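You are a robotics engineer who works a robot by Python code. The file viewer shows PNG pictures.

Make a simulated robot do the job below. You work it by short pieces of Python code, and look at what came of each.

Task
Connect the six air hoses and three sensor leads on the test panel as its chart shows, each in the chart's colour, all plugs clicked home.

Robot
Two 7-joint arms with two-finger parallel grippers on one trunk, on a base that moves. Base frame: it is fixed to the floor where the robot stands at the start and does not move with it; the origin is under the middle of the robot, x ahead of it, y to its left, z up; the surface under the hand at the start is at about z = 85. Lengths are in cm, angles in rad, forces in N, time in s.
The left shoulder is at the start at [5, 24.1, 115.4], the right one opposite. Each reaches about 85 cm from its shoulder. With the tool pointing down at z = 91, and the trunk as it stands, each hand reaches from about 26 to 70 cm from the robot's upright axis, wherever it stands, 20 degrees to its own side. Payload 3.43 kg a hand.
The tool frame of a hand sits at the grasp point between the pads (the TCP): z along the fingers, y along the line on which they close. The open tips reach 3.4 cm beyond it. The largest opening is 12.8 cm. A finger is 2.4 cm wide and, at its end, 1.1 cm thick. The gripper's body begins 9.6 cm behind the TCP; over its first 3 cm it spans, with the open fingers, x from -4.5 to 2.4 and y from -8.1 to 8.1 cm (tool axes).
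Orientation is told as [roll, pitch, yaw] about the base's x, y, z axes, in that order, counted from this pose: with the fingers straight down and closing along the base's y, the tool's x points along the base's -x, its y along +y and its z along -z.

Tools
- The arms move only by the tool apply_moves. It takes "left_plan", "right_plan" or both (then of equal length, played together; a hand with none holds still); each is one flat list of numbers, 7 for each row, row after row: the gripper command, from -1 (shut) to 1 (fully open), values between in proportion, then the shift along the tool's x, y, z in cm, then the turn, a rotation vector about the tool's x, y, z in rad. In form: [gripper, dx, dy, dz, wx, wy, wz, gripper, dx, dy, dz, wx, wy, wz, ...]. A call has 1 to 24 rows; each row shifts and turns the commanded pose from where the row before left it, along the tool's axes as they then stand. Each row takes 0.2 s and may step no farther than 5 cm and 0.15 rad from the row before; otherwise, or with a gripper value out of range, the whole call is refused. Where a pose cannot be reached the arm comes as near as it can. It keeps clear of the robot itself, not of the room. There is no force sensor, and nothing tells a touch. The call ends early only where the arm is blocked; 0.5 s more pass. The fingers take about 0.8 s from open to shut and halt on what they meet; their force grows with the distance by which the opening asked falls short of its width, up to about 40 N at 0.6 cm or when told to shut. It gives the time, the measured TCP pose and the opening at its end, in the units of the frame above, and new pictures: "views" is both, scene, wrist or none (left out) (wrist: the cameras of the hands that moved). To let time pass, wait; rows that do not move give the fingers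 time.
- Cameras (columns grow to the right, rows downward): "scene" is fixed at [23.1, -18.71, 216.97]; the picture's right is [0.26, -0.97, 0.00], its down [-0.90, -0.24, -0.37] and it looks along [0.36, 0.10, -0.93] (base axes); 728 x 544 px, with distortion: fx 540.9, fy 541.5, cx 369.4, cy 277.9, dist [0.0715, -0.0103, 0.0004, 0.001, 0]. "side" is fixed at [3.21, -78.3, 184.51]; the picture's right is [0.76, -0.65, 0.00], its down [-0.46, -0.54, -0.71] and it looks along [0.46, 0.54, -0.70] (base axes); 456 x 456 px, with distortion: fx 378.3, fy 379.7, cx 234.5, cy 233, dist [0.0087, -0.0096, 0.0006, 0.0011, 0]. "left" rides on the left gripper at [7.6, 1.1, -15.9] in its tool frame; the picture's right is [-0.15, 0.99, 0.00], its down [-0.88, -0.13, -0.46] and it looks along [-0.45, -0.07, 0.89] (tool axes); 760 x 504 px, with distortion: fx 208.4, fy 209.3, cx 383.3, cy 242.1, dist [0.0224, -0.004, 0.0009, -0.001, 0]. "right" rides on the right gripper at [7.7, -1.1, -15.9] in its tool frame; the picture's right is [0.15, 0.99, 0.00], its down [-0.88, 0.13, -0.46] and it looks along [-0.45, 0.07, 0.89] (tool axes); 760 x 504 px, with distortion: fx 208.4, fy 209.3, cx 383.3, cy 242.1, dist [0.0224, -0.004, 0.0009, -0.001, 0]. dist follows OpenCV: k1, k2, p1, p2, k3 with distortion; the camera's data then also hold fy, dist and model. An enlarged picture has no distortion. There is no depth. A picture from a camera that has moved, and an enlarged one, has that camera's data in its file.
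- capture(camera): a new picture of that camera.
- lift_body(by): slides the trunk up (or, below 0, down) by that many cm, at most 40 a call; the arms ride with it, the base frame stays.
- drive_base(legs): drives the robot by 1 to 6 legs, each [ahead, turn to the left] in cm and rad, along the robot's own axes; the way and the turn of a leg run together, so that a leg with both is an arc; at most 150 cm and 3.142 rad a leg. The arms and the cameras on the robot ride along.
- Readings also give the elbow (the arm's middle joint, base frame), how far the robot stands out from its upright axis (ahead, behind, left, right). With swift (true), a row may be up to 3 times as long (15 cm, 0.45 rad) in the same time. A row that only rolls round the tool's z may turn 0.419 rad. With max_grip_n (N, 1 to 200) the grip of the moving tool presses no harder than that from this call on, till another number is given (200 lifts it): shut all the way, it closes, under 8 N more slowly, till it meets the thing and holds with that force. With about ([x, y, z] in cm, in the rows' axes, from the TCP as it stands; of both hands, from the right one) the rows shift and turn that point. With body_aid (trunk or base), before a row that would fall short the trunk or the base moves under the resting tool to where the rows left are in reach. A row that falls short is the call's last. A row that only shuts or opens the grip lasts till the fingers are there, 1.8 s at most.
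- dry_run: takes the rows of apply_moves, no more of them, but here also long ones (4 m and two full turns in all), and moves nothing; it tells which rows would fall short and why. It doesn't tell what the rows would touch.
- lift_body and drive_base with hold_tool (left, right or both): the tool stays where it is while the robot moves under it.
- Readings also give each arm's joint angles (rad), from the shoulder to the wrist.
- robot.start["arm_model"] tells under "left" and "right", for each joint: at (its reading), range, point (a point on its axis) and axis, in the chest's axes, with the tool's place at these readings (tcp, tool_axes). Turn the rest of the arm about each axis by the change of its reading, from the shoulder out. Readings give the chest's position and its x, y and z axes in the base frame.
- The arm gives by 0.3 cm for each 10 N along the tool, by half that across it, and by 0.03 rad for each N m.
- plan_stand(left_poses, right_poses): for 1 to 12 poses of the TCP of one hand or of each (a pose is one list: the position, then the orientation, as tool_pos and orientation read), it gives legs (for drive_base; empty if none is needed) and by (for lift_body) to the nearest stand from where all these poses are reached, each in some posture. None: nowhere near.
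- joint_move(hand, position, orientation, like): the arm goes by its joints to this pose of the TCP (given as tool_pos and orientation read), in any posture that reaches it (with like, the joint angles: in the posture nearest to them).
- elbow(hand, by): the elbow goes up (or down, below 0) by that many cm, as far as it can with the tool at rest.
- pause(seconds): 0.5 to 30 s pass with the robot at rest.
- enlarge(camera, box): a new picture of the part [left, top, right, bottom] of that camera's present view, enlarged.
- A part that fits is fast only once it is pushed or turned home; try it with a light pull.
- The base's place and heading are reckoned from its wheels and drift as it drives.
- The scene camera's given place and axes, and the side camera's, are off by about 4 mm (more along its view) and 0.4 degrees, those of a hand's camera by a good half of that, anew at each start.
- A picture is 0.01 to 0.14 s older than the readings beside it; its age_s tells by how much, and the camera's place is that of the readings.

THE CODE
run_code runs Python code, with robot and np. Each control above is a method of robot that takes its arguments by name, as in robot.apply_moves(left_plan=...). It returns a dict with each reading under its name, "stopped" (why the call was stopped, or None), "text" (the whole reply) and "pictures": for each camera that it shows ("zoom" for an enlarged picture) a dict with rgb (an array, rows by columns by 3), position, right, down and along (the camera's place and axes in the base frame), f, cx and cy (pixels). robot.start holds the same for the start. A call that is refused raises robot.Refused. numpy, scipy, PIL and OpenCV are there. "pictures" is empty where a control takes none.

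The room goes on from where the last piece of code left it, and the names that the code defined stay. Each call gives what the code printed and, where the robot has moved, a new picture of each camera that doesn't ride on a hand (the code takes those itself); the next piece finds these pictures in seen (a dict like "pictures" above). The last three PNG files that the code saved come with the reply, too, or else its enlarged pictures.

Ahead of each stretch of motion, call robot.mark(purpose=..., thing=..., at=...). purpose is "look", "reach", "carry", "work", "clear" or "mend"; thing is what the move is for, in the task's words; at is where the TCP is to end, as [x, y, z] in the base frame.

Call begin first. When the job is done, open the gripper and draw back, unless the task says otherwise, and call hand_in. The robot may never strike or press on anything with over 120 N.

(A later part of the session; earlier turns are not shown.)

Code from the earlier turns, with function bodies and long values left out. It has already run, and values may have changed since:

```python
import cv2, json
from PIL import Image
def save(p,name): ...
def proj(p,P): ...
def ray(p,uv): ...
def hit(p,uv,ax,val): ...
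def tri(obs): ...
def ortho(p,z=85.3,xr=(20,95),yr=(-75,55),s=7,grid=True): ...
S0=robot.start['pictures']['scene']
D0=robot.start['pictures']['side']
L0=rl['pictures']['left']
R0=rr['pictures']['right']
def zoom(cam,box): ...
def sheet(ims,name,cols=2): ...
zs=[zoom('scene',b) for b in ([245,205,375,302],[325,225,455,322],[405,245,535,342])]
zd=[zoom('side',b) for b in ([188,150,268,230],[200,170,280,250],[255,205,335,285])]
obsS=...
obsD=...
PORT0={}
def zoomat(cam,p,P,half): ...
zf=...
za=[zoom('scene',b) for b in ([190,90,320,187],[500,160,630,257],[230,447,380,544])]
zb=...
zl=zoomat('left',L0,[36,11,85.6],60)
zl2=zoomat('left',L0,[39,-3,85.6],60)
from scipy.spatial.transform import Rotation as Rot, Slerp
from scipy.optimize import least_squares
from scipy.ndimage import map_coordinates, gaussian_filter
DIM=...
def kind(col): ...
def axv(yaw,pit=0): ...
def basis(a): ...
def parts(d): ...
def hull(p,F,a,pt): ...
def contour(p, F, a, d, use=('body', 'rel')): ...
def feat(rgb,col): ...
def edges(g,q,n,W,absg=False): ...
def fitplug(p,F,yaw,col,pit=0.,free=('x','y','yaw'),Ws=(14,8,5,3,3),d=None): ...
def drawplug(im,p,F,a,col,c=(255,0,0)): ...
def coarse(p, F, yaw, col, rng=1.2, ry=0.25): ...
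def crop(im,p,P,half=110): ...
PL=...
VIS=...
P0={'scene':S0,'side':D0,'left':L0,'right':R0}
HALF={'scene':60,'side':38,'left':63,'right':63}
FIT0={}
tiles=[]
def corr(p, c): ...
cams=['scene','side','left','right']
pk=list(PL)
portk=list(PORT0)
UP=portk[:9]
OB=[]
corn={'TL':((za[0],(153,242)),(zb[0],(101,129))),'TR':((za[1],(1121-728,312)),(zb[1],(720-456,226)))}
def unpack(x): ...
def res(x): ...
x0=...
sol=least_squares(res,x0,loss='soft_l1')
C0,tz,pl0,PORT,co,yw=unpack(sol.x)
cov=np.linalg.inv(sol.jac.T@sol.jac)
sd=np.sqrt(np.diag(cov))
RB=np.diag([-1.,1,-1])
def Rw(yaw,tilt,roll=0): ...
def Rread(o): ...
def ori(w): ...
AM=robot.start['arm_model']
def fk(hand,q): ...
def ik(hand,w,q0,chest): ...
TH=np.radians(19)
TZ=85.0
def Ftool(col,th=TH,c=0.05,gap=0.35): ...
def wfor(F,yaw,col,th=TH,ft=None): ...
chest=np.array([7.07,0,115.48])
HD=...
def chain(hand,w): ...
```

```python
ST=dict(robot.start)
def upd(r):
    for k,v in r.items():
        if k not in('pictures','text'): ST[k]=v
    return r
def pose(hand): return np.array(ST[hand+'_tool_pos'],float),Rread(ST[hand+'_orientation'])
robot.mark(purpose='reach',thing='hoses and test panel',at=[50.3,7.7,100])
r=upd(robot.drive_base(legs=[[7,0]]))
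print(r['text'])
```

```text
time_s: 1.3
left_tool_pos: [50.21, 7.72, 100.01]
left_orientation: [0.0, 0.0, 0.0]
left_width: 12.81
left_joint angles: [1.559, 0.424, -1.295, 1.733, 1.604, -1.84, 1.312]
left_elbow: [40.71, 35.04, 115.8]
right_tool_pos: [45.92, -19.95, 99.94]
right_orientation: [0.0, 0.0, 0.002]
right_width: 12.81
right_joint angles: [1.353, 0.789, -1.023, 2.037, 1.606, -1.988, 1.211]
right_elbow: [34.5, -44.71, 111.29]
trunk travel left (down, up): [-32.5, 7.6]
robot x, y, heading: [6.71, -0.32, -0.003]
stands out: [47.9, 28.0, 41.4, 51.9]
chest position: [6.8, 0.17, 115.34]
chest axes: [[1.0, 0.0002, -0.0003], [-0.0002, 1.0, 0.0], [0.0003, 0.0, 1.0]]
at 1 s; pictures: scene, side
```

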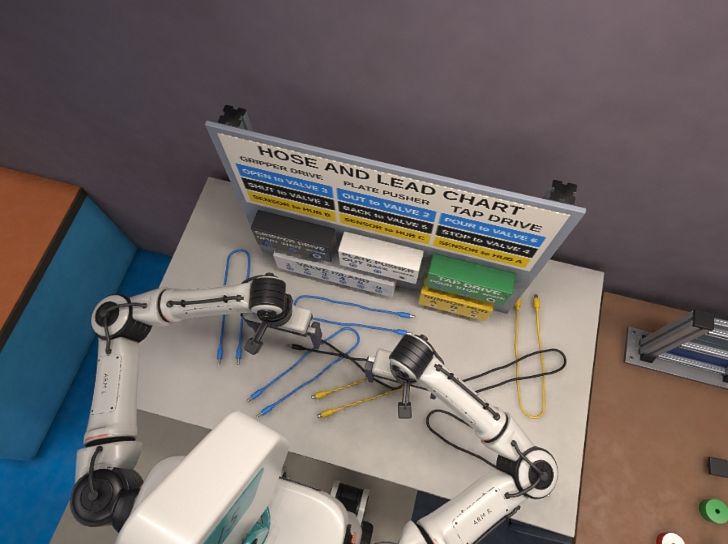

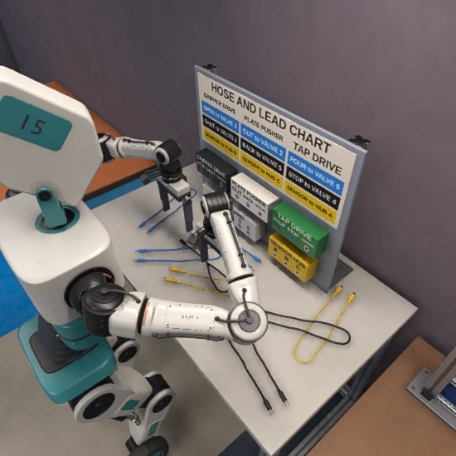

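```python
L1=robot.capture(camera='left')['pictures']['left']; R1=robot.capture(camera='right')['pictures']['right']
for a,b in ((L0,L1),(R0,R1)): print(a['position'],b['position'],b['position']-a['position'],np.round(a['right'],4).tolist(),np.round(b['right'],4).tolist(),np.round(a['along'],4).tolist(),np.round(b['along'],4).tolist())
CMD={'left':np.array([50.17,7.70,100.02,0,0]),'right':np.array([46.03,-19.99,100.0,0,0])}
GW={'left':12.8,'right':12.8}
def path(w0,wps,v=3.5,om=0.14,win=3.0,nmin=1):
    # wps: list of 5-vectors or (5-vector, speed); returns poses per row, corners blended
    W=[np.array(w0,float)]; T=[0.]
    for w in wps:
        vv=v
        if isinstance(w,tuple): w,vv=w
        w=np.array(w,float); d=w-W[-1]
        T.append(T[-1]+max(np.linalg.norm(d[:3])/vv,np.hypot(d[3],d[4])/om,1e-3)); W.append(w)
    W=np.array(W); T=np.array(T); tot=T[-1]+win; n=max(int(np.ceil(tot-1e-6)),nmin)
    ks=np.linspace(0,win,41); out=[]
    for i in range(1,n+1):
        t=tot*i/n-ks; out.append([np.interp(t,T,W[:,j]).mean() for j in range(5)])
    out=np.array(out); out[-1]=W[-1]; return out
def rows(w0,P,gs):
    out=[]; p=np.array(w0[:3]); R=Rw(w0[3],w0[4])
    for w,g in zip(P,gs):
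        R2=Rw(w[3],w[4]); out+= [float(np.clip(g/6.4-1,-1,1))]+list(map(float,R.T@(w[:3]-p)))+list(map(float,Rot.from_matrix(R.T@R2).as_rotvec())); p=w[:3];R=R2
    return out
def gseq(g0,g1,n,span=(0,0.5)):
    if g1 is None: return np.full(n,g0)
    t=np.arange(1,n+1)/n; return g0+(g1-g0)*np.clip((t-span[0])/max(span[1]-span[0],1e-6),0,1)
def show(hand):
    p,R=pose(hand); w=CMD[hand]; e=Rot.from_matrix(R@Rw(w[3],w[4]).T).as_rotvec()
    print(hand,'cmd',w[:3],np.degrees(w[3:]),'err',p-w[:3],np.round(e,3).tolist(),'w',ST[hand+'_width'],'q',np.array(ST[hand+'_joint angles']),'elb',ST[hand+'_elbow'],'chest z',ST['chest position'][2],'t',ST['time_s'])
def go(dry=False,N=None,**H):
    # H: hand=dict(wps=..,g=..,span=..,v=..)
    PP={h:path(CMD[h],s['wps'],s.get('v',3.5),s.get('om',0.14),s.get('win',3.0)) for h,s in H.items()}
    n=max(len(P) for P in PP.values()); RW={}; GS={}
    for h,s in H.items():
        P=PP[h]; gs=gseq(GW[h],s.get('g'),len(P),s.get('span',(0,0.5)))
        if len(P)<n:
            k=n-len(P)
            if s.get('late'): P=np.vstack([np.tile(CMD[h],(k,1)),P]); gs=np.r_[np.full(k,GW[h]),gs]
            else: P=np.vstack([P,np.tile(P[-1],(k,1))]); gs=np.r_[gs,np.full(k,gs[-1])]
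        PP[h]=P; GS[h]=gs; RW[h]=rows(CMD[h],P,gs)
    if dry:
        sel=np.unique(np.round(np.linspace(0,n-1,min(n,24))).astype(int))
        r=robot.dry_run(**{h+'_plan':rows(CMD[h],PP[h][sel],GS[h][sel]) for h in H}); print('rows',n,r['text']); return PP
    cuts=[0,n] if n<=24 else [0,n//2,n] if n<=48 else [0,n//3,2*n//3,n]
    for a,b in zip(cuts[:-1],cuts[1:]):
        kw={h+'_plan':RW[h][7*a:7*b] for h in H}
        if N is not None: kw['max_grip_n']=N
        r=upd(robot.apply_moves(**kw))
        for h in H: CMD[h]=PP[h][b-1].copy(); GW[h]=float(GS[h][b-1])
        if r['stopped']: print('STOPPED',r['stopped'],r['text']); break
    for h in H: show(h)
    return r
D=np.radians
look=np.array([78.5,40,101,D(-155),D(-20)])
PP=go(dry=True,left=dict(wps=[[56,37,103,D(-100),0],look],g=3.4,v=4.5))
q=np.array(ST['left_joint angles']); chest=np.array([6.85,0,115.4])
for w in PP['left']:
    q,e,pts=ik('left',w,q,chest); print(w,q,round(e,2),'wrist',pts[5],'cam',w[:3]+Rw(w[3],w[4])@[7.6,1.1,-15.9])
```

```text
[ 35.71   8.7  115.88] [ 42.48   8.8  115.9 ] [6.77 0.1  0.02] [0.1459, 0.9893, -0.0007] [0.1466, 0.9892, -0.0] [0.4505, -0.0669, -0.8903] [0.4498, -0.0666, -0.8906]
[ 31.68 -21.06 115.93] [ 38.46 -20.95 115.82] [ 6.78  0.11 -0.11] [-0.1472, 0.9891, -0.0009] [-0.1482, 0.989, -0.0007] [0.4514, 0.0664, -0.8898] [0.4517, 0.0671, -0.8896]
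rows 23 every row is in reach
[ 50.25   8.1  100.06  -0.02   0.  ] [ 1.49  0.41 -1.2   1.74  1.55 -1.91  1.28] 0.0 wrist [ 50.25   8.11 123.66] cam [ 42.68   9.39 115.96]
[ 50.48   9.25 100.18  -0.09   0.  ] [ 1.48  0.44 -1.19  1.75  1.54 -1.92  1.19] 0.0 wrist [ 50.48   9.26 123.78] cam [ 43.01  11.05 116.08]
[ 50.86  11.15 100.37  -0.21   0.  ] [ 1.47  0.49 -1.17  1.76  1.55 -1.93  1.04] 0.0 wrist [ 50.85  11.16 123.97] cam [ 43.64  13.78 116.27]
[ 51.32  13.48 100.61  -0.34   0.  ] [ 1.47  0.55 -1.16  1.77  1.55 -1.94  0.85] 0.0 wrist [ 51.32  13.48 124.21] cam [ 44.54  17.08 116.51]
[ 51.78  15.8  100.84  -0.48   0.  ] [ 1.46  0.61 -1.14  1.77  1.55 -1.95  0.66] 0.0 wrist [ 51.78  15.81 124.44] cam [ 45.56  20.31 116.74]
[ 52.25  18.13 101.08  -0.62   0.  ] [ 1.46  0.66 -1.13  1.76  1.55 -1.96  0.46] 0.0 wrist [ 52.25  18.14 124.68] cam [ 46.71  23.45 116.98]
[ 52.71  20.46 101.32  -0.76   0.  ] [ 1.45  0.71 -1.11  1.75  1.55 -1.97  0.26] 0.0 wrist [ 52.71  20.46 124.92] cam [ 47.96  26.49 117.22]
[ 53.17  22.78 101.55  -0.9    0.  ] [ 1.45  0.76 -1.09  1.74  1.54 -1.97  0.05] 0.0 wrist [ 53.17  22.79 125.15] cam [ 49.3   29.41 117.45]
[ 53.63  25.11 101.79  -1.04   0.  ] [ 1.44  0.8  -1.07  1.71  1.54 -1.98 -0.15] 0.0 wrist [ 53.64  25.11 125.39] cam [ 50.71  32.21 117.69]
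[ 54.1   27.43 102.03  -1.18   0.  ] [ 1.44  0.84 -1.07  1.68  1.53 -1.99 -0.36] 0.0 wrist [ 54.1   27.44 125.63] cam [ 52.19  34.87 117.93]
[ 54.56  29.76 102.26  -1.31   0.  ] [ 1.45  0.88 -1.07  1.65  1.52 -1.99 -0.57] 0.0 wrist [ 54.56  29.76 125.86] cam [ 53.69  37.39 118.16]
[ 55.02  32.09 102.5   -1.45   0.  ] [ 1.46  0.91 -1.07  1.61  1.51 -1.99 -0.78] 0.0 wrist [ 55.03  32.09 126.1 ] cam [ 55.22  39.76 118.4 ]
[ 55.57  34.35 102.72  -1.59  -0.  ] [ 1.47  0.94 -1.07  1.56  1.5  -1.99 -1.  ] 0.0 wrist [ 55.57  34.32 126.32] cam [ 56.82  41.91 118.63]
[ 56.81  36.1  102.8   -1.73  -0.02] [ 1.48  0.93 -1.08  1.48  1.46 -1.99 -1.21] 0.0 wrist [ 56.76  35.73 126.4 ] cam [ 59.04  43.18 118.82]
[ 58.89  37.22 102.72  -1.86  -0.05] [ 1.49  0.88 -1.08  1.39  1.38 -1.99 -1.41] 0.0 wrist [ 58.6  36.2 126.3] cam [ 61.91  43.49 118.95]
[ 61.76  37.77 102.49  -1.99  -0.09] [ 1.47  0.79 -1.04  1.27  1.25 -1.99 -1.62] 0.0 wrist [ 60.91  35.84 125.99] cam [ 65.28  42.93 119.  ]
[ 64.81  38.18 102.22  -2.12  -0.14] [ 1.46  0.71 -0.99  1.14  1.12 -1.96 -1.83] 0.0 wrist [ 63.14  35.43 125.6 ] cam [ 68.56  42.17 119.  ]
[ 67.87  38.58 101.95  -2.25  -0.18] [ 1.47  0.63 -0.96  1.01  1.   -1.9  -2.04] 0.0 wrist [ 65.15  35.22 125.15] cam [ 71.59  41.43 118.97]
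[ 70.92  38.99 101.67  -2.38  -0.23] [ 1.47  0.55 -0.91  0.87  0.89 -1.82 -2.25] 0.0 wrist [ 67.    35.26 124.65] cam [ 74.39  40.77 118.89]
[ 73.97  39.4  101.4   -2.51  -0.28] [ 1.49  0.46 -0.83  0.7   0.76 -1.73 -2.47] 0.0 wrist [ 68.73  35.57 124.09] cam [ 76.98  40.23 118.78]
[ 76.46  39.73 101.18  -2.62  -0.32] [ 1.52  0.37 -0.71  0.51  0.63 -1.62 -2.66] 0.0 wrist [ 70.09  36.04 123.6 ] cam [ 78.97  39.9  118.66]
[ 77.97  39.93 101.05  -2.68  -0.34] [ 1.57  0.3  -0.6   0.33  0.51 -1.52 -2.8 ] 0.0 wrist [ 70.9   36.43 123.29] cam [ 80.11  39.76 118.57]
[ 78.5   40.   101.    -2.71  -0.35] [ 1.63  0.25 -0.56  0.18  0.47 -1.44 -2.87] 0.02 wrist [ 71.17  36.58 123.17] cam [ 80.51  39.72 118.54]
at 1 s; pictures: scene, side
```

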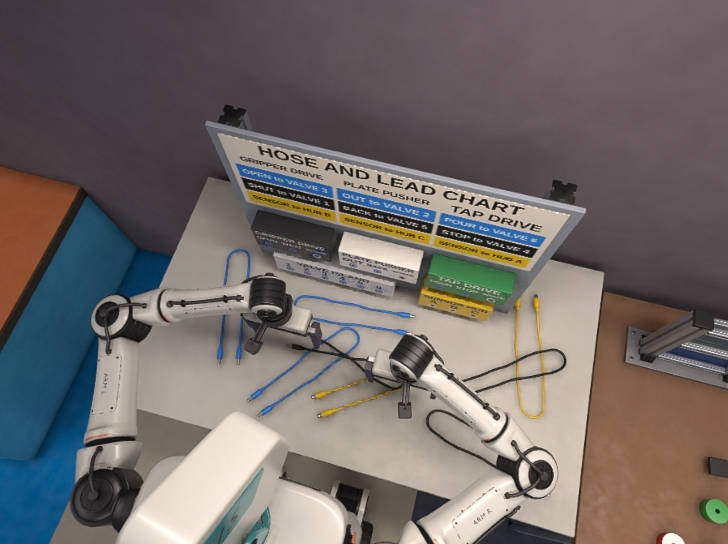

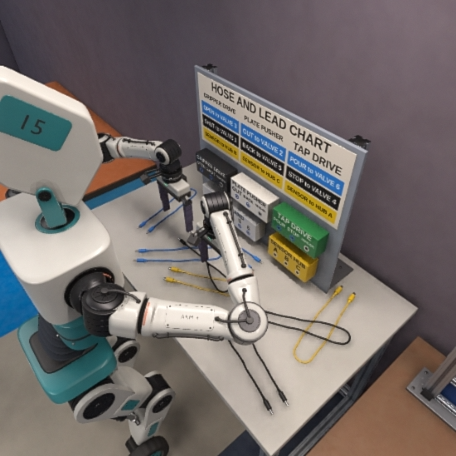

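```python
look=np.array([77.5,39,99.5,D(-155),D(-20)])
robot.mark(purpose='look',thing='third sensor lead, behind the panel',at=look[:3].tolist())
go(left=dict(wps=[[56,36,100,D(-100),0],look],g=3.4,v=4.5))
L2=robot.capture(camera='left')['pictures']['left']
save(L2,'a.png'); print(L2['position'])
sheet([zoom('left',b) for b in ([0,0,380,252],[380,0,760,252])],'b.png')
```

```text
left cmd [77.5 39.  99.5] [-155.  -20.] err [-0.04  0.1  -0.18] [-0.0, 0.003, 0.002] w 3.42 q [ 1.65  0.46 -1.45  0.54  1.3  -1.41 -2.63] elb [40.27, 35.92, 117.56] chest z 115.21 t 6.4
[ 79.67  38.65 117.01]
at 6 s; pictures: scene, side, a.png, b.png
```

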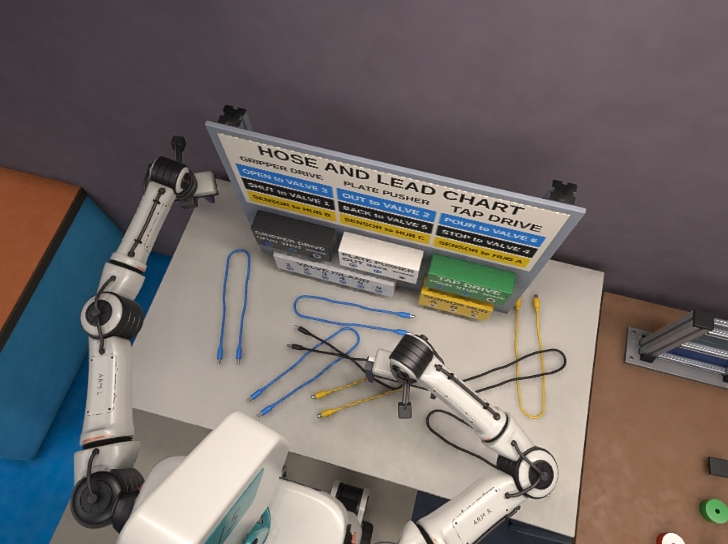

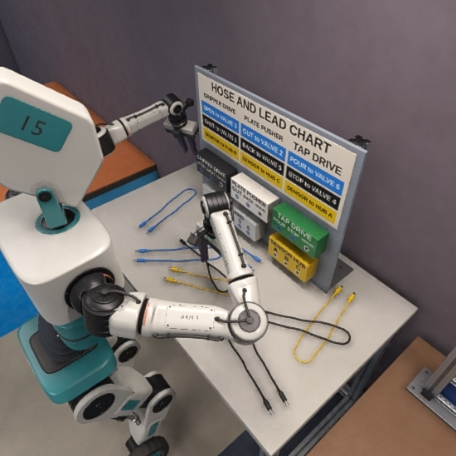

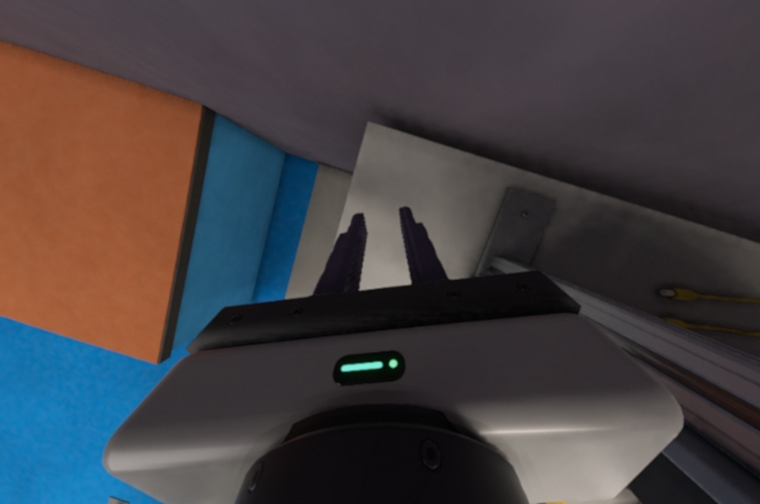

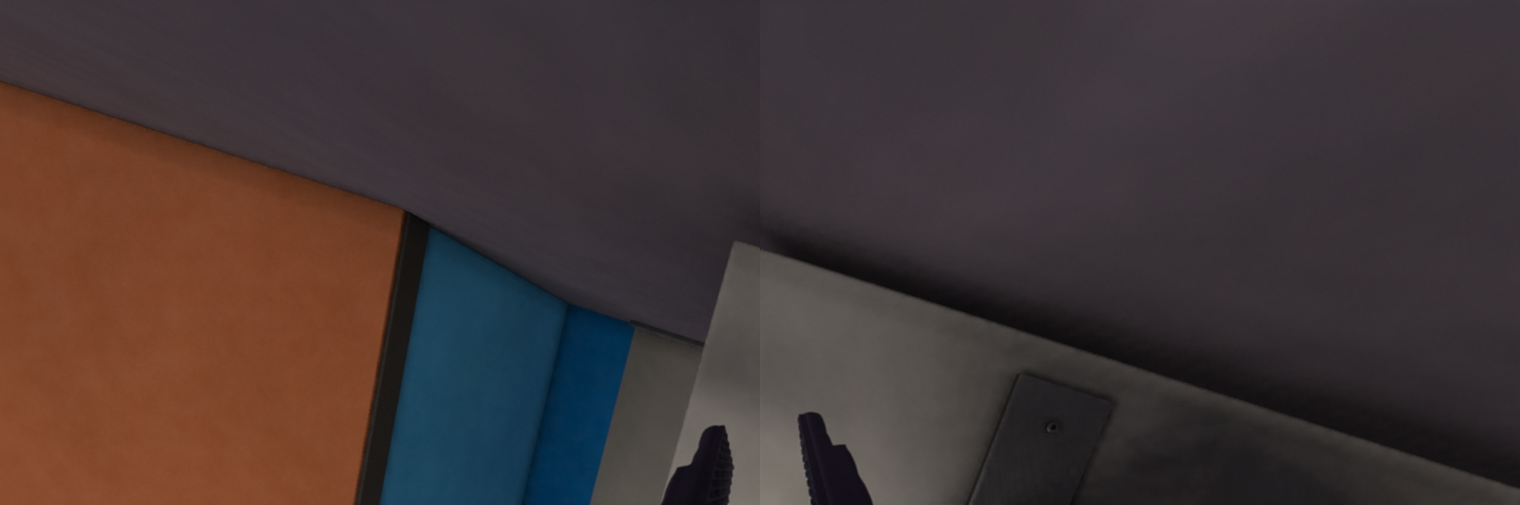

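```python
zb1=zoom('left',[610,250,760,350]); zb2=zoom('left',[440,150,760,362]); zb3=zoom('left',[560,330,760,504])
def bright(p,g=2.2): return (255*(p['rgb']/255.)**(1/g)).astype(np.uint8)
sheet([bright(zb1),bright(zb2),bright(zb3)],'a.png')
o=ortho(L2,85.3,(60,100),(-45,55),10); Image.fromarray((255*(o/255.)**(1/2.0)).astype(np.uint8)).save('b.png')
```

```text
at 6 s; pictures: a.png, b.png
```

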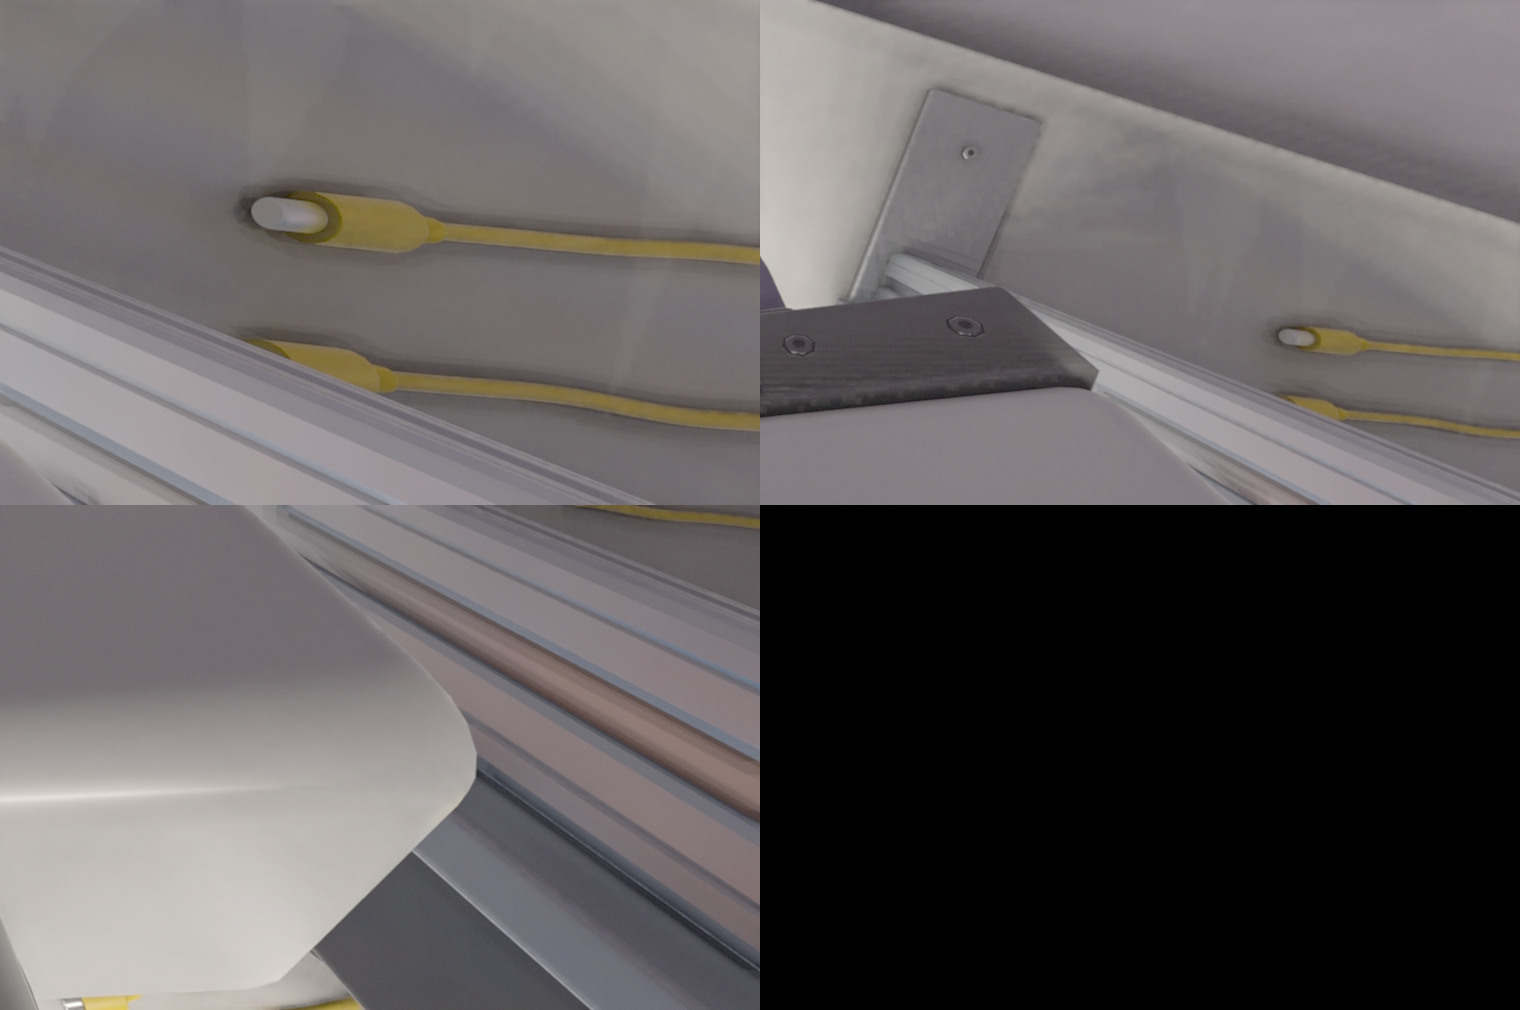

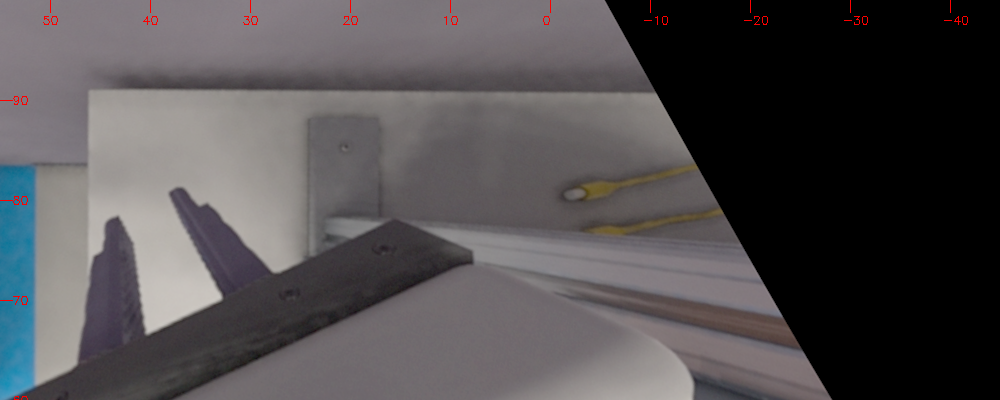

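```python
CC={c:C0[c].copy() for c in cams}
zw=zoom('left',[250,110,400,210])
x1,e=fitplug(corr(zb1,CC['left']),*coarse(corr(zb1,CC['left']),[80.6,-3.5,85.75],D(100),'y',2.0),'y'); print(x1,np.degrees(x1[3]),e)
L2c=corr(L2,CC['left'])
print('table corner',hit(L2c,(367,121),2,85),'foot',hit(corr(zb2,CC['left']),(930-760,89),2,85.5),hit(corr(zb2,CC['left']),(1042-760,122),2,85.5))
for uv in [(440,232),(760,264)]: print('outer leg',hit(corr(zb1,CC['left']),uv,2,85.2))
for uv in [(400,380),(760,422)]: print('inner leg',hit(corr(zb1,CC['left']),uv,2,85.2))
def camtool(hand,p):
    q=dict(p); s=1 if hand=='left' else -1; P=P0[hand]; 
    q['position']=np.array([7.6 if s>0 else 7.7,1.1*s,-15.9])
    for k in('right','down','along'): q[k]=RB@P[k]
    return q
lt=camtool('left',L2)
for uv in [(218,307),(539,272),(187,349),(579,310),(106,455),(682,422)]: print(uv,hit(lt,uv,0,2.4))
sheet([bright(zw,1.6),zoom('scene',[590,260,728,400]),zoom('side',[330,290,456,456]),zoom('side',[0,260,196,456])],'a.png')
```

```text
[80.54 -3.23 85.75  1.76  0.  ] 100.91045530919905 0.5891133126395989
table corner [90.9  46.13 85.  ] foot [87.94 23.65 85.5 ] [88.07 16.64 85.5 ]
outer leg [81.29 -7.74 85.2 ]
outer leg [ 83.15 -16.38  85.2 ]
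inner leg [76.82 -8.85 85.2 ]
inner leg [ 78.84 -18.82  85.2 ]
(218, 307) [ 2.4  -6.45 -9.44]
(539, 272) [ 2.4   6.03 -9.6 ]
(187, 349) [  2.4   -6.07 -11.34]
(579, 310) [  2.4    5.95 -11.42]
(106, 455) [  2.4   -5.65 -13.85]
(682, 422) [  2.4    5.62 -13.98]
at 6 s; pictures: a.png
```

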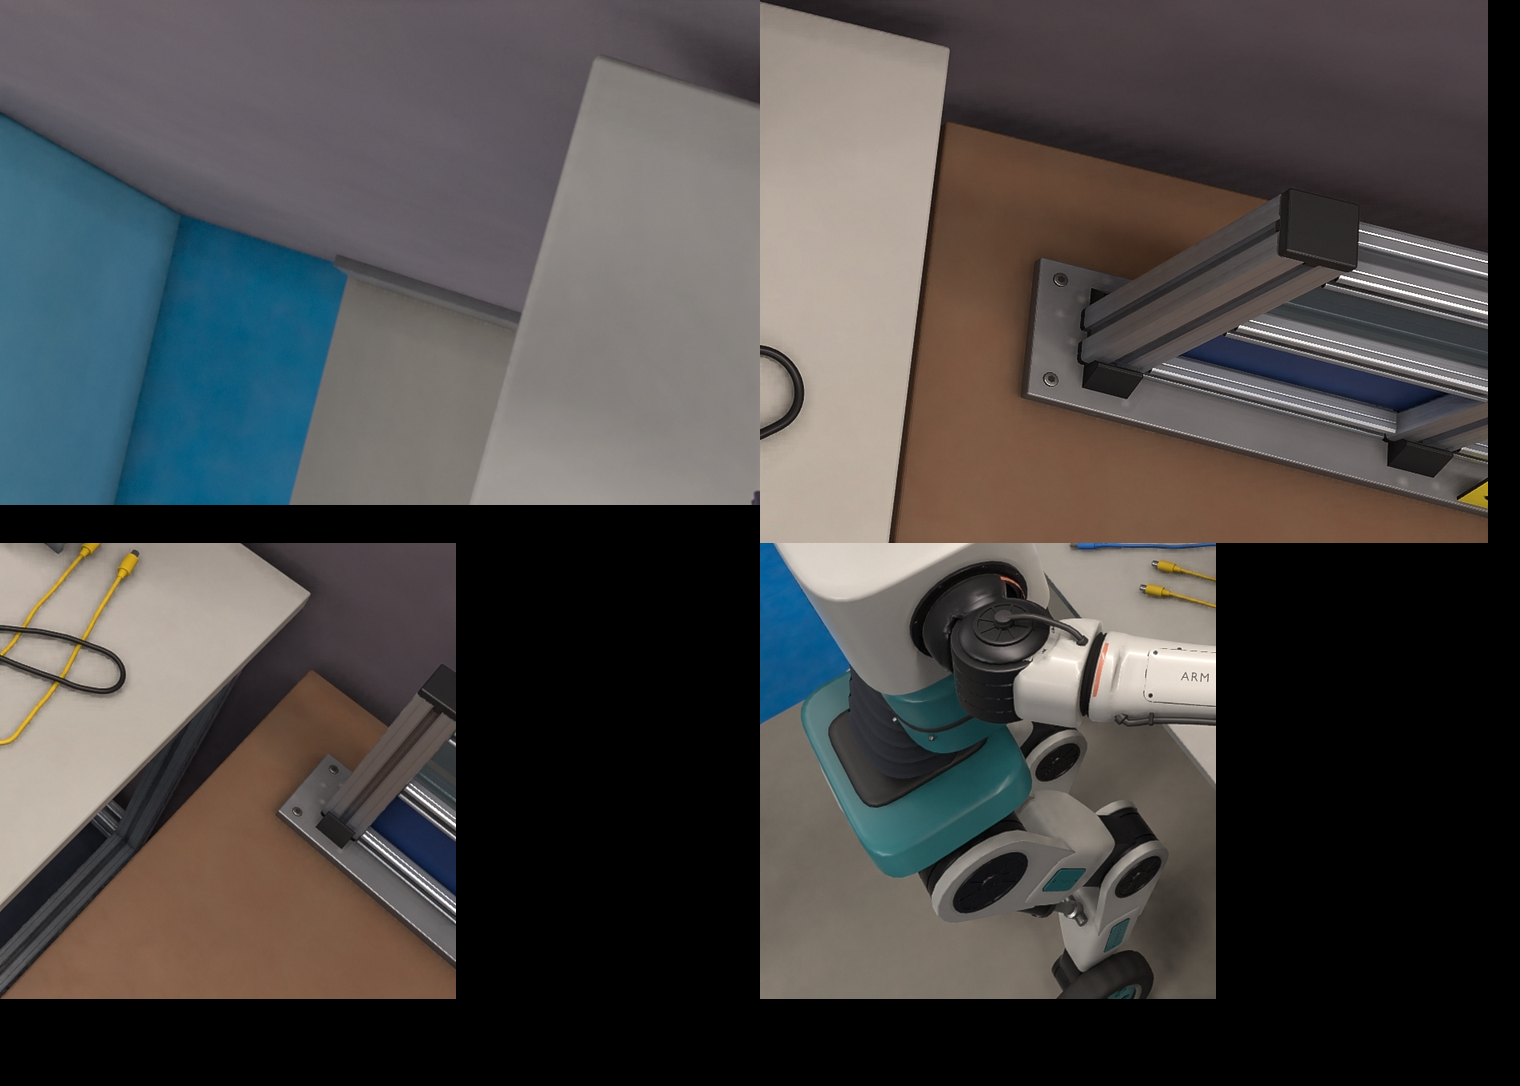

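```python
zwc=corr(zw,CC['left']); print('wall',hit(zwc,(180,214),2,0),hit(zwc,(330,263),2,0),'skirt',hit(zwc,(350,276),2,0),hit(zwc,(515,329),2,0))
za1=corr(zoom('scene',[590,260,728,400]),CC['scene']); za2=corr(zoom('side',[330,290,456,456]),CC['side'])
print('brown corner',tri([(za1,(948-760,122)),(za2,(311,671-543))]),'post top',tri([(za1,(1287-760,189)),(za2,(442,665-543))]))
print('brown near',hit(corr(R0,CC['right']),(68,9),2,72))
def cap(cam): return corr(robot.capture(camera=cam)['pictures'][cam],CC[cam])
def zat(cam,p,P,half): return corr(zoomat(cam,p,P,half),CC[cam])
S0c=corr(S0,CC['scene']); D0c=corr(D0,CC['side'])
def findplug(cam,p,F,yaw,col,half=None,rng=1.5,ry=0.25,z=None):
    F=np.array([F[0],F[1],(TZ+DIM[kind(col)]['rb']) if z is None else z]); zz=zat(cam,p,F-axv(yaw),half or HALF[cam])
    F1,h1=coarse(zz,F,yaw,col,rng,ry); x,e=fitplug(zz,F1,h1,col,Ws=(6,4,3,3))
    im=drawplug(zz['rgb'].copy(),zz,x[:3],axv(x[3]),col); print(cam,'plug',x[:3],round(np.degrees(x[3]),1),'res',round(e,2))
    return x,im,zz
h=D(-165.3); F=pl0['bL2']+1.2*axv(h)
wg=wfor(F,h,'b'); pre=wg+[0,0,3.5,0,0]
robot.mark(purpose='reach',thing='blue hose plug for VALVE 2',at=wg[:3].tolist())
go(left=dict(wps=[[58,33,99,D(-160),D(5)],wg+[1,1,7,0,0],pre],g=3.2,v=4))
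Lp=cap('left'); x,im,zz=findplug('left',Lp,F,h,'b'); print('prior',F)
sheet([Lp,im],'a.png')
```

```text
wall [ 93.5  104.53   0.  ] [93.34 87.47  0.  ] skirt [92.67 85.03  0.  ] [92.58 66.31  0.  ]
brown corner (array([ 90.71, -68.01,  73.64]), [array([-0.6,  0.5]), array([ 0.4, -0.1])]) post top (array([ 78.81, -77.87, 100.74]), [array([ 0.6, -0.4]), array([-0.4,  0.1])])
brown near [ 22.72 -69.1   72.  ]
left cmd [46.94 20.78 92.13] [-165.3   19. ] err [-0.16  0.01  0.06] [0.003, 0.002, 0.001] w 3.2 q [ 1.44  0.81 -1.42  1.73  1.8  -1.77 -1.93] elb [34.53, 44.85, 112.47] chest z 115.25 t 9.4
left plug [43.73 19.96 85.6 ] -163.9 res 1.43
prior [44.43 20.12 85.57]
at 9 s; pictures: scene, side, a.png
```

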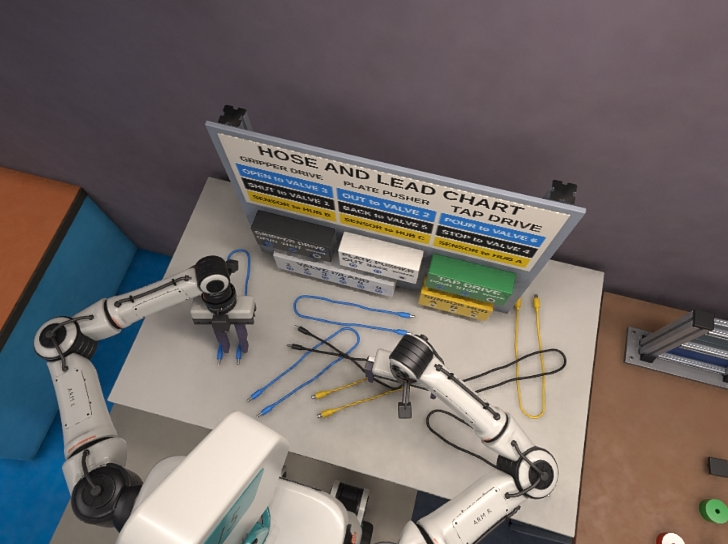

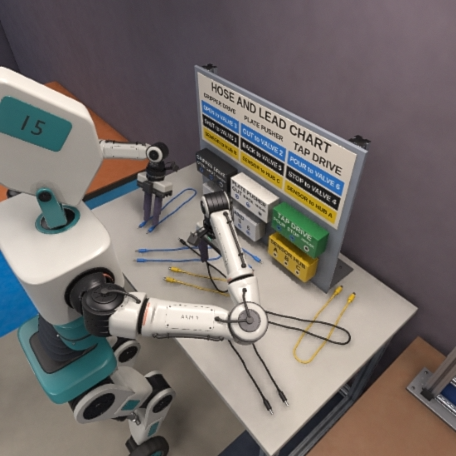

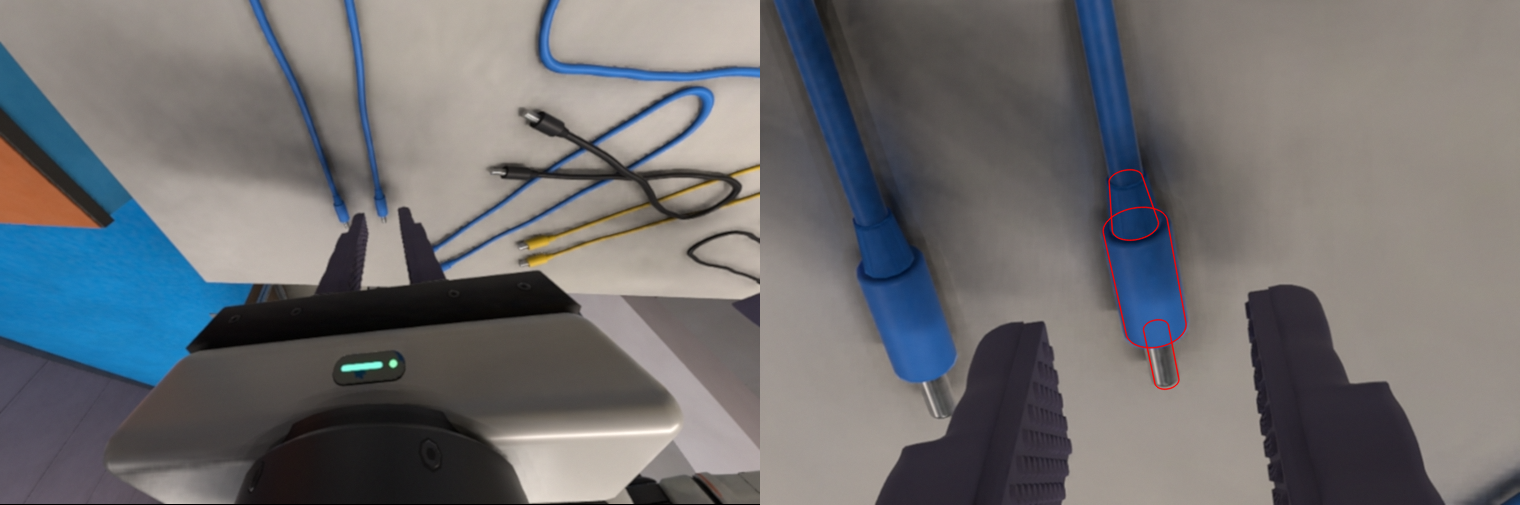

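```python
def finger_pts(w,width):
    R=Rw(w[3],w[4]); out=[]
    for s in(1,-1):
        out.append(np.array([w[:3]+R@[x,s*(width/2),z] for x,z in((1.2,-2),(1.2,3.4),(-1.2,3.4),(-1.2,-2))]))
    return out
def drawf(im,p,w,width,c=(0,255,0)):
    for P in finger_pts(w,width): cv2.polylines(im,[np.round(proj(p,P)*16).astype(np.int32)],False,c,1,cv2.LINE_AA,4)
    return im
def up(im,k=2): return cv2.resize(im,None,fx=k,fy=k,interpolation=cv2.INTER_CUBIC)
ims=[]
for cam,p in(('scene',S0c),('side',D0c),('left',Lp)):
    z=zat(cam,p,[45.5,20.5,88],HALF[cam]); im=drawf(bright(z,1.5),z,CMD['left'],3.2); drawplug(im,z,F,axv(h),'b')
    u,v=proj(z,[45.5,20.5,88]); ims.append(up(cv2.getRectSubPix(im,(360,360),(float(u),float(v)))))
sheet(ims,'a.png',3)
```

```text
at 9 s; pictures: none, as the robot has not moved
```

View /workdir/runs/start0/a.png

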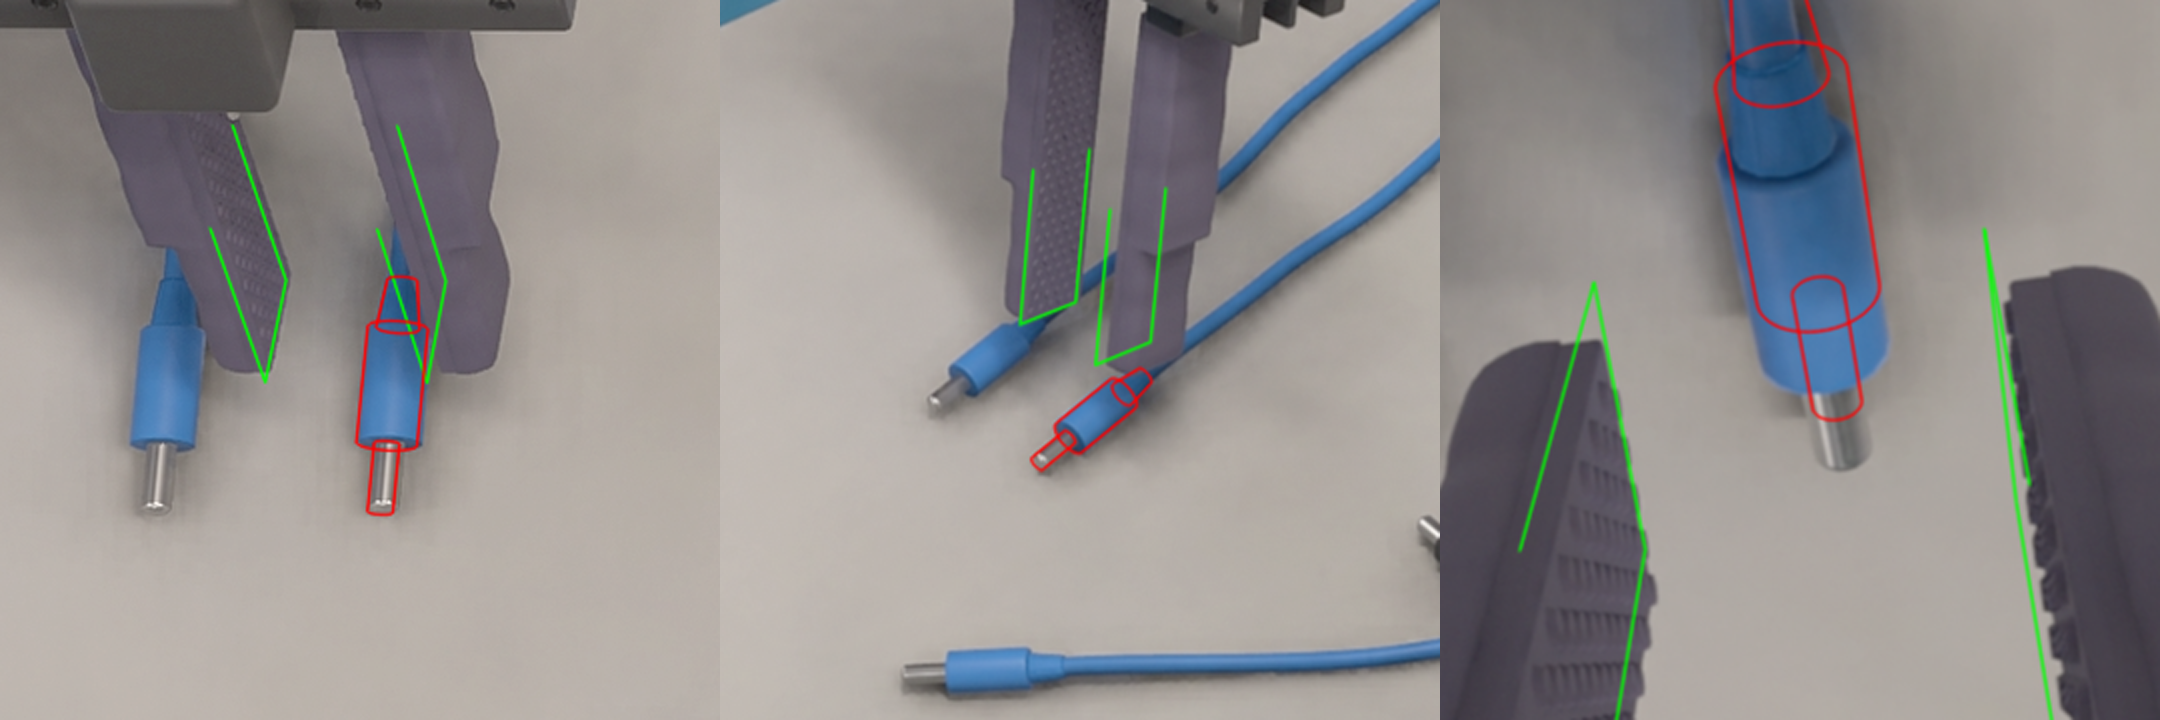

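```python
def uncrop(z,P,XY,n=360,k=2):
    return proj(z,P)-(n-1)/2+(np.array(XY)+0.5)/k-0.5
Lp_raw=robot.capture(camera='left')['pictures']['left']
FO=[] # cam, view, raw zoom, uv, hand pose key, sx, sy, width
c=[45.5,20.5,88]
for cam,p,obs in(('scene',S0c,[((268,372),-1,-1),((291,280),1,-1),((440,372),-1,1)]),('side',D0c,[((301,317),-1,-1),((360,305),1,-1)]),('left',Lp,[((160,340),1,-1),((571,281),1,1)])):
    zr=zoomat(cam,p,c,HALF[cam]); zc=corr(zr,CC[cam])
    for XY,sx,sy in obs: FO.append((cam,'Lp',zr,uncrop(zc,c,XY),sx,sy,3.2))
FO+=[('left','L0',zf[3],np.array([334,122.]),1,1,12.8),('left','L0',zf[3],np.array([333,288.]),-1,1,12.8),('right','L0',zf[1],np.array([354,149.]),1,1,12.8),('right','L0',zf[1],np.array([242,265.]),-1,1,12.8)]
VIEWS={'L0':('left',np.array([43.33,7.70,100.02,0,0]),0),'R0':('right',np.array([39.25,-19.99,100.0,0,0]),0),'Lp':('left',CMD['left'].copy(),1)}
OB2=[(cam,{'left':'L0','right':'R0'}.get(cam),k,z,uv) for cam,k,z,uv in OB]
tiles=[]
for k in ['bL1','bL2','kC1','kC2','yC1','yC2']:
    hh=D(HD[k]); Fk=pl0[k]+1.2*axv(hh); zr=zoomat('left',Lp_raw,pl0[k],63); F1,h1=coarse(zr,Fk,hh,k[0],1.8); xx,e=fitplug(zr,F1,h1,k[0],Ws=(6,4,3,3))
    OB2.append(('left','Lp',k,zr,proj(zr,xx[:3]-1.2*axv(xx[3])))); print(k,xx[:2]-Fk[:2],e)
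    tiles.append(crop(drawplug(zr['rgb'].copy(),zr,xx[:3],axv(xx[3]),k[0]),zr,xx[:3]-axv(xx[3]),170))
sheet(tiles,'a.png',3)
# nominal mounts in the tool frame, averaged from the stated places
def M_of(p): 
    U,_,Vt=np.linalg.svd(np.array([p['right'],p['down'],p['along']],float).T); return U@Vt
MNT={}
for hand,lst in(('left',[(L0,VIEWS['L0'][1]),(L1,np.array([50.17,7.70,100.02,0,0])),(L2,look),(Lp_raw,CMD['left'])]),('right',[(R0,VIEWS['R0'][1]),(R1,CMD['right'])])):
    ts=[Rw(w[3],w[4]).T@(p['position']-w[:3]) for p,w in lst]; Ms=[Rw(w[3],w[4]).T@M_of(p) for p,w in lst]
    print(hand,np.array(ts),[np.round(Rot.from_matrix(Ms[0].T@m).as_rotvec(),4).tolist() for m in Ms]); MNT[hand]=[np.array([7.63,1.1 if hand=='left' else -1.1,-15.88]),Rot.from_matrix(Ms).mean().as_matrix()]
def oncam(z,hand,p,R,c):
    q=dict(z); t,M=MNT[hand]; q['position']=p+R@(t+M@c[:3]); q['right'],q['down'],q['along']=(R@M@Rot.from_rotvec(c[3:]).as_matrix()).T; return q
n0=len(x0)
def res2(x):
    C,tz,pl,po,co,yw=unpack(x[:n0]); r=[]; e=x[n0:]; fg=e[:3]; bs=e[3:6]; VP={}
    for c in cams:
        s=(0.3,0.3,0.5,0.005,0.005,0.005) if c in('scene','side') else (0.17,0.17,0.25,0.003,0.003,0.003)
        r+=list(C[c]/np.array(s))
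    r+=list((fg-[1.15,0.08,3.35])/[0.08,0.05,0.06])+list(bs/[0.15,0.1,0.002])
    for i,(k,(hand,w,moved)) in enumerate(VIEWS.items()):
        d=e[6+6*i:12+6*i]; r+=list(d/[0.06,0.06,0.06,0.0015,0.0015,0.0015]); p=w[:3]+d[:3]; R=Rot.from_rotvec(d[3:]).as_matrix()@Rw(w[3],w[4])
        if moved: Rz=Rot.from_rotvec([0,0,bs[2]]).as_matrix(); p=Rz@p+[bs[0],bs[1],0]; R=Rz@R
        VP[k]=(p,R)
    def cm(cam,view,z): return corr(z,C[cam]) if cam in('scene','side') else oncam(z,cam,*VP[view],C[cam])
    for cam,view,k,z,uv in OB2: r+=list((proj(cm(cam,view,z),pl[k])-uv)/(0.8 if k[0]!='k' else 1.5))
    for cam,view,z,uv,sx,sy,wd in FO:
        p,R=VP[view]; P=p+R@[sx*fg[0],sy*(wd/2+fg[1]),fg[2]]
        r+=list((proj(cm(cam,'R0' if cam=='right' else view,z),P)-uv)/1.5)
    for k in portk:
        a=obsS[k];b=obsD[k]
        r+=list((proj(corr(zs[a[0]],C['scene']),po[k])-a[1:])/0.7)+list((proj(corr(zd[b[0]],C['side']),po[k])-b[1:])/0.7)
    for k in corn:
        for cam,(z,uv) in zip(('scene','side'),corn[k]): r+=list((proj(corr(z,C[cam]),co[k])-uv)/1.5)
    return np.array(r)
sol2=least_squares(res2,np.r_[sol.x,1.15,0.08,3.35,np.zeros(3+18)],loss='soft_l1'); C1,tz,pl1,PORT,co,yw=unpack(sol2.x[:n0])
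sd=np.sqrt(np.diag(np.linalg.inv(sol2.jac.T@sol2.jac)))
print('rms',np.sqrt(np.mean(sol2.fun**2)),'table',tz,sd[24],'yaw',yw,sd[58],'extra',np.round(sol2.x[n0:],3))
for c in cams: print(c,C1[c][:3],np.degrees(C1[c][3:]))
for k in portk: print(k,PORT[k])
print(pl1['bL2'])
```

```text
bL1 [-0.18 -0.01] 0.7322337073745168
bL2 [-0.22  0.06] 0.8331061621533591
kC1 [-0.48  0.28] 0.5278149281677861
kC2 [-0.52  0.03] 0.38364363955221703
yC1 [0.01 0.85] 0.20815015168704626
yC2 [-0.07  0.76] 0.27863153469158697
left [[  7.62   1.   -15.86]
 [  7.69   1.1  -15.88]
 [  7.7    1.23 -15.83]
 [  7.55   1.21 -15.87]] [[0.0, 0.0, 0.0], [0.0008, 0.0002, 0.0009], [-0.0057, 0.001, -0.0008], [-0.0032, -0.0012, -0.0022]]
right [[  7.57  -1.07 -15.93]
 [  7.57  -0.96 -15.82]] [[0.0, 0.0, 0.0], [-0.0004, 0.0006, -0.0008]]
rms 0.7946695080337988 table 85.12498490292639 0.07939845525673991 yaw -0.006269140126720375 0.00199188045471965 extra [ 1.14  0.11  3.35  0.   -0.02  0.    0.02 -0.01  0.01 -0.    0.    0.   -0.01  0.01 -0.01 -0.   -0.   -0.    0.   -0.01  0.01 -0.    0.    0.  ]
scene [-0.    0.57  0.46] [-0.09  0.01  0.09]
side [-0.18 -0.16 -0.45] [ 0.27 -0.13  0.01]
left [-0.02  0.12 -0.53] [-0.26  0.3  -0.12]
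right [ 0.11 -0.09  0.19] [-0.01 -0.07  0.07]
OPEN [ 68.13  17.22 104.07]
SHUT [ 68.09  11.51 104.07]
GS [ 68.06   5.76 104.07]
OUT [ 68.    -2.8  104.07]
BACK [ 67.97  -8.49 104.07]
PS [ 67.93 -14.21 104.07]
POUR [ 67.88 -22.79 104.07]
STOP [ 67.84 -28.51 104.07]
TS [ 67.81 -34.2  104.07]
V1 [68.11 14.   91.56]
V2 [68.08  9.41 91.56]
V3 [68.05  4.81 91.56]
V4 [68.02  0.23 91.56]
V5 [67.99 -4.39 91.56]
V6 [67.97 -9.   91.56]
A [ 67.88 -22.49  91.59]
B [ 67.85 -27.5   91.59]
C [ 67.82 -32.52  91.59]
[45.39 20.5  85.72]
at 9 s; pictures: a.png
```

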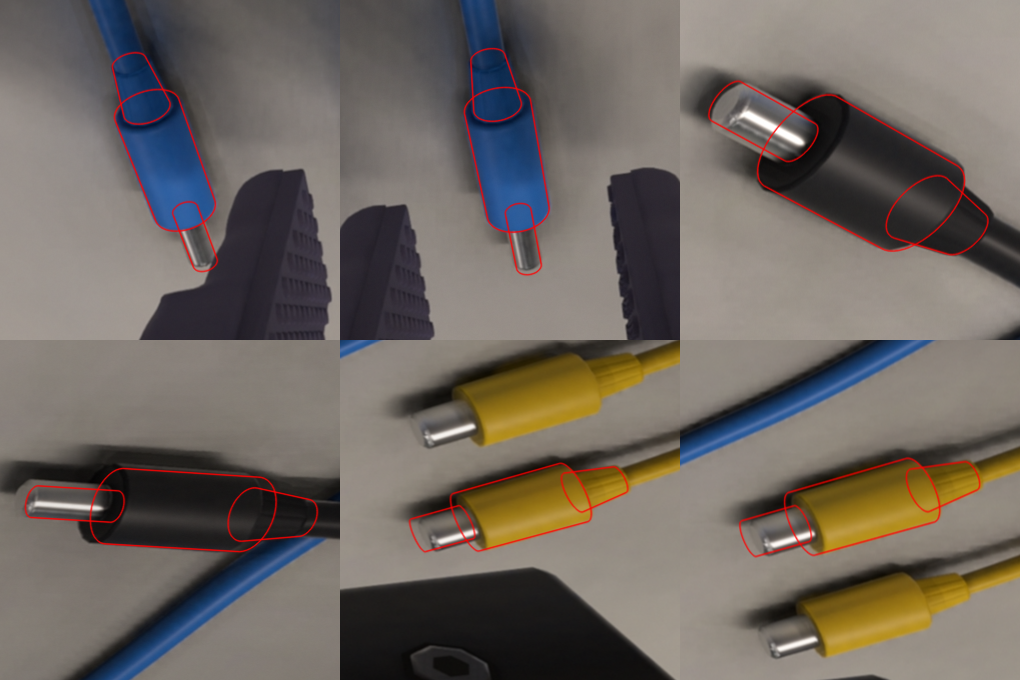

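```python
MNT['left'][1]=Rot.from_matrix([RB@M_of(L0),RB@M_of(L1)]).mean().as_matrix()
def fitdims(items,col):
    d=dict(DIM[kind(col)]); keys=['rb','Lb','r1','r2','Lr']; X=[it[1].copy() for it in items]
    for W in (4,3,3):
        data=[]
        for (z,_),x in zip(items,X):
            x[:],e=fitplug(z,x[:3],x[3],col,Ws=(W,),d=d); a=axv(x[3]); l,n,nm=contour(z,x[:3],a,d); u,v=basis(a); q=proj(z,x[:3]+l@np.array([a,u,v])); t,st=edges(feat(z['rgb'],col),q,n,W)
            data.append((z,l,n,nm,q+n*t[:,None],np.clip(st/np.percentile(st,70),0,1)**2))
        def f(y):
            dd=dict(zip(keys,y[:5])); r=[]
            for i,(z,l,n,nm,tg,w) in enumerate(data):
                x=X[i].copy(); x[[0,1,3]]+=y[5+3*i:8+3*i]; l2=l.copy(); b=nm=='body'
                l2[b,0]*=dd['Lb']/d['Lb']; l2[b,1:]*=dd['rb']/d['rb']
                t=(-l[~b,0]-d['Lb'])/d['Lr']; l2[~b,0]=-dd['Lb']-t*d['Lr']; l2[~b,1:]*=((dd['r1']+(dd['r2']-dd['r1'])*t)/(d['r1']+(d['r2']-d['r1'])*t))[:,None]
                a=axv(x[3]); u,v=basis(a); r+=list(w*((proj(z,x[:3]+l2@np.array([a,u,v]))-tg)*n).sum(1))
            return np.r_[r,(y[4]-d['Lr'])*10]
        s=least_squares(f,np.r_[[d[k] for k in keys],np.zeros(3*len(data))],loss='soft_l1',f_scale=0.5); d.update(zip(keys,s.x[:5]))
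    return d
for col in 'by':
    items=[]
    for cam,view,k,z,uv in OB2:
        if k[0]==col and cam in('left','right') and not(k=='bL2' and view=='L0'):
            zc=corr(z,C1[cam]); hh=D(HD[k]); items.append((zc,np.r_[hit(zc,uv,2,pl1[k][2])+1.2*axv(hh),hh,0]))
    print(col,{k:round(v,3) for k,v in fitdims(items,col).items()})
zc=corr(zl,C1['left']); P=[hit(zc,uv,2,85.7) for uv in [(362,42),(320,112),(260,234),(236,280),(314,100),(336,113)]]
print([np.linalg.norm(P[i]-P[i+1]).round(2) for i in range(5)])
Image.fromarray(np.hstack([up(zl['rgb'][20:320,190:410],3),up(zl2['rgb'][60:360,170:390],3)])).save('a.png')
```

```text
b {'rb': np.float64(0.633), 'Lb': np.float64(2.325), 'rt': 0.25, 'Lt': 1.4, 'r1': np.float64(0.478), 'r2': np.float64(0.359), 'Lr': np.float64(1.0)}
y {'rb': np.float64(0.722), 'Lb': np.float64(2.33), 'rt': 0.43, 'Lt': 1.1, 'r1': np.float64(0.483), 'r2': np.float64(0.352), 'Lr': np.float64(1.0)}
[np.float64(1.4), np.float64(2.44), np.float64(0.98), np.float64(3.54), np.float64(0.49)]
at 9 s; pictures: a.png
```

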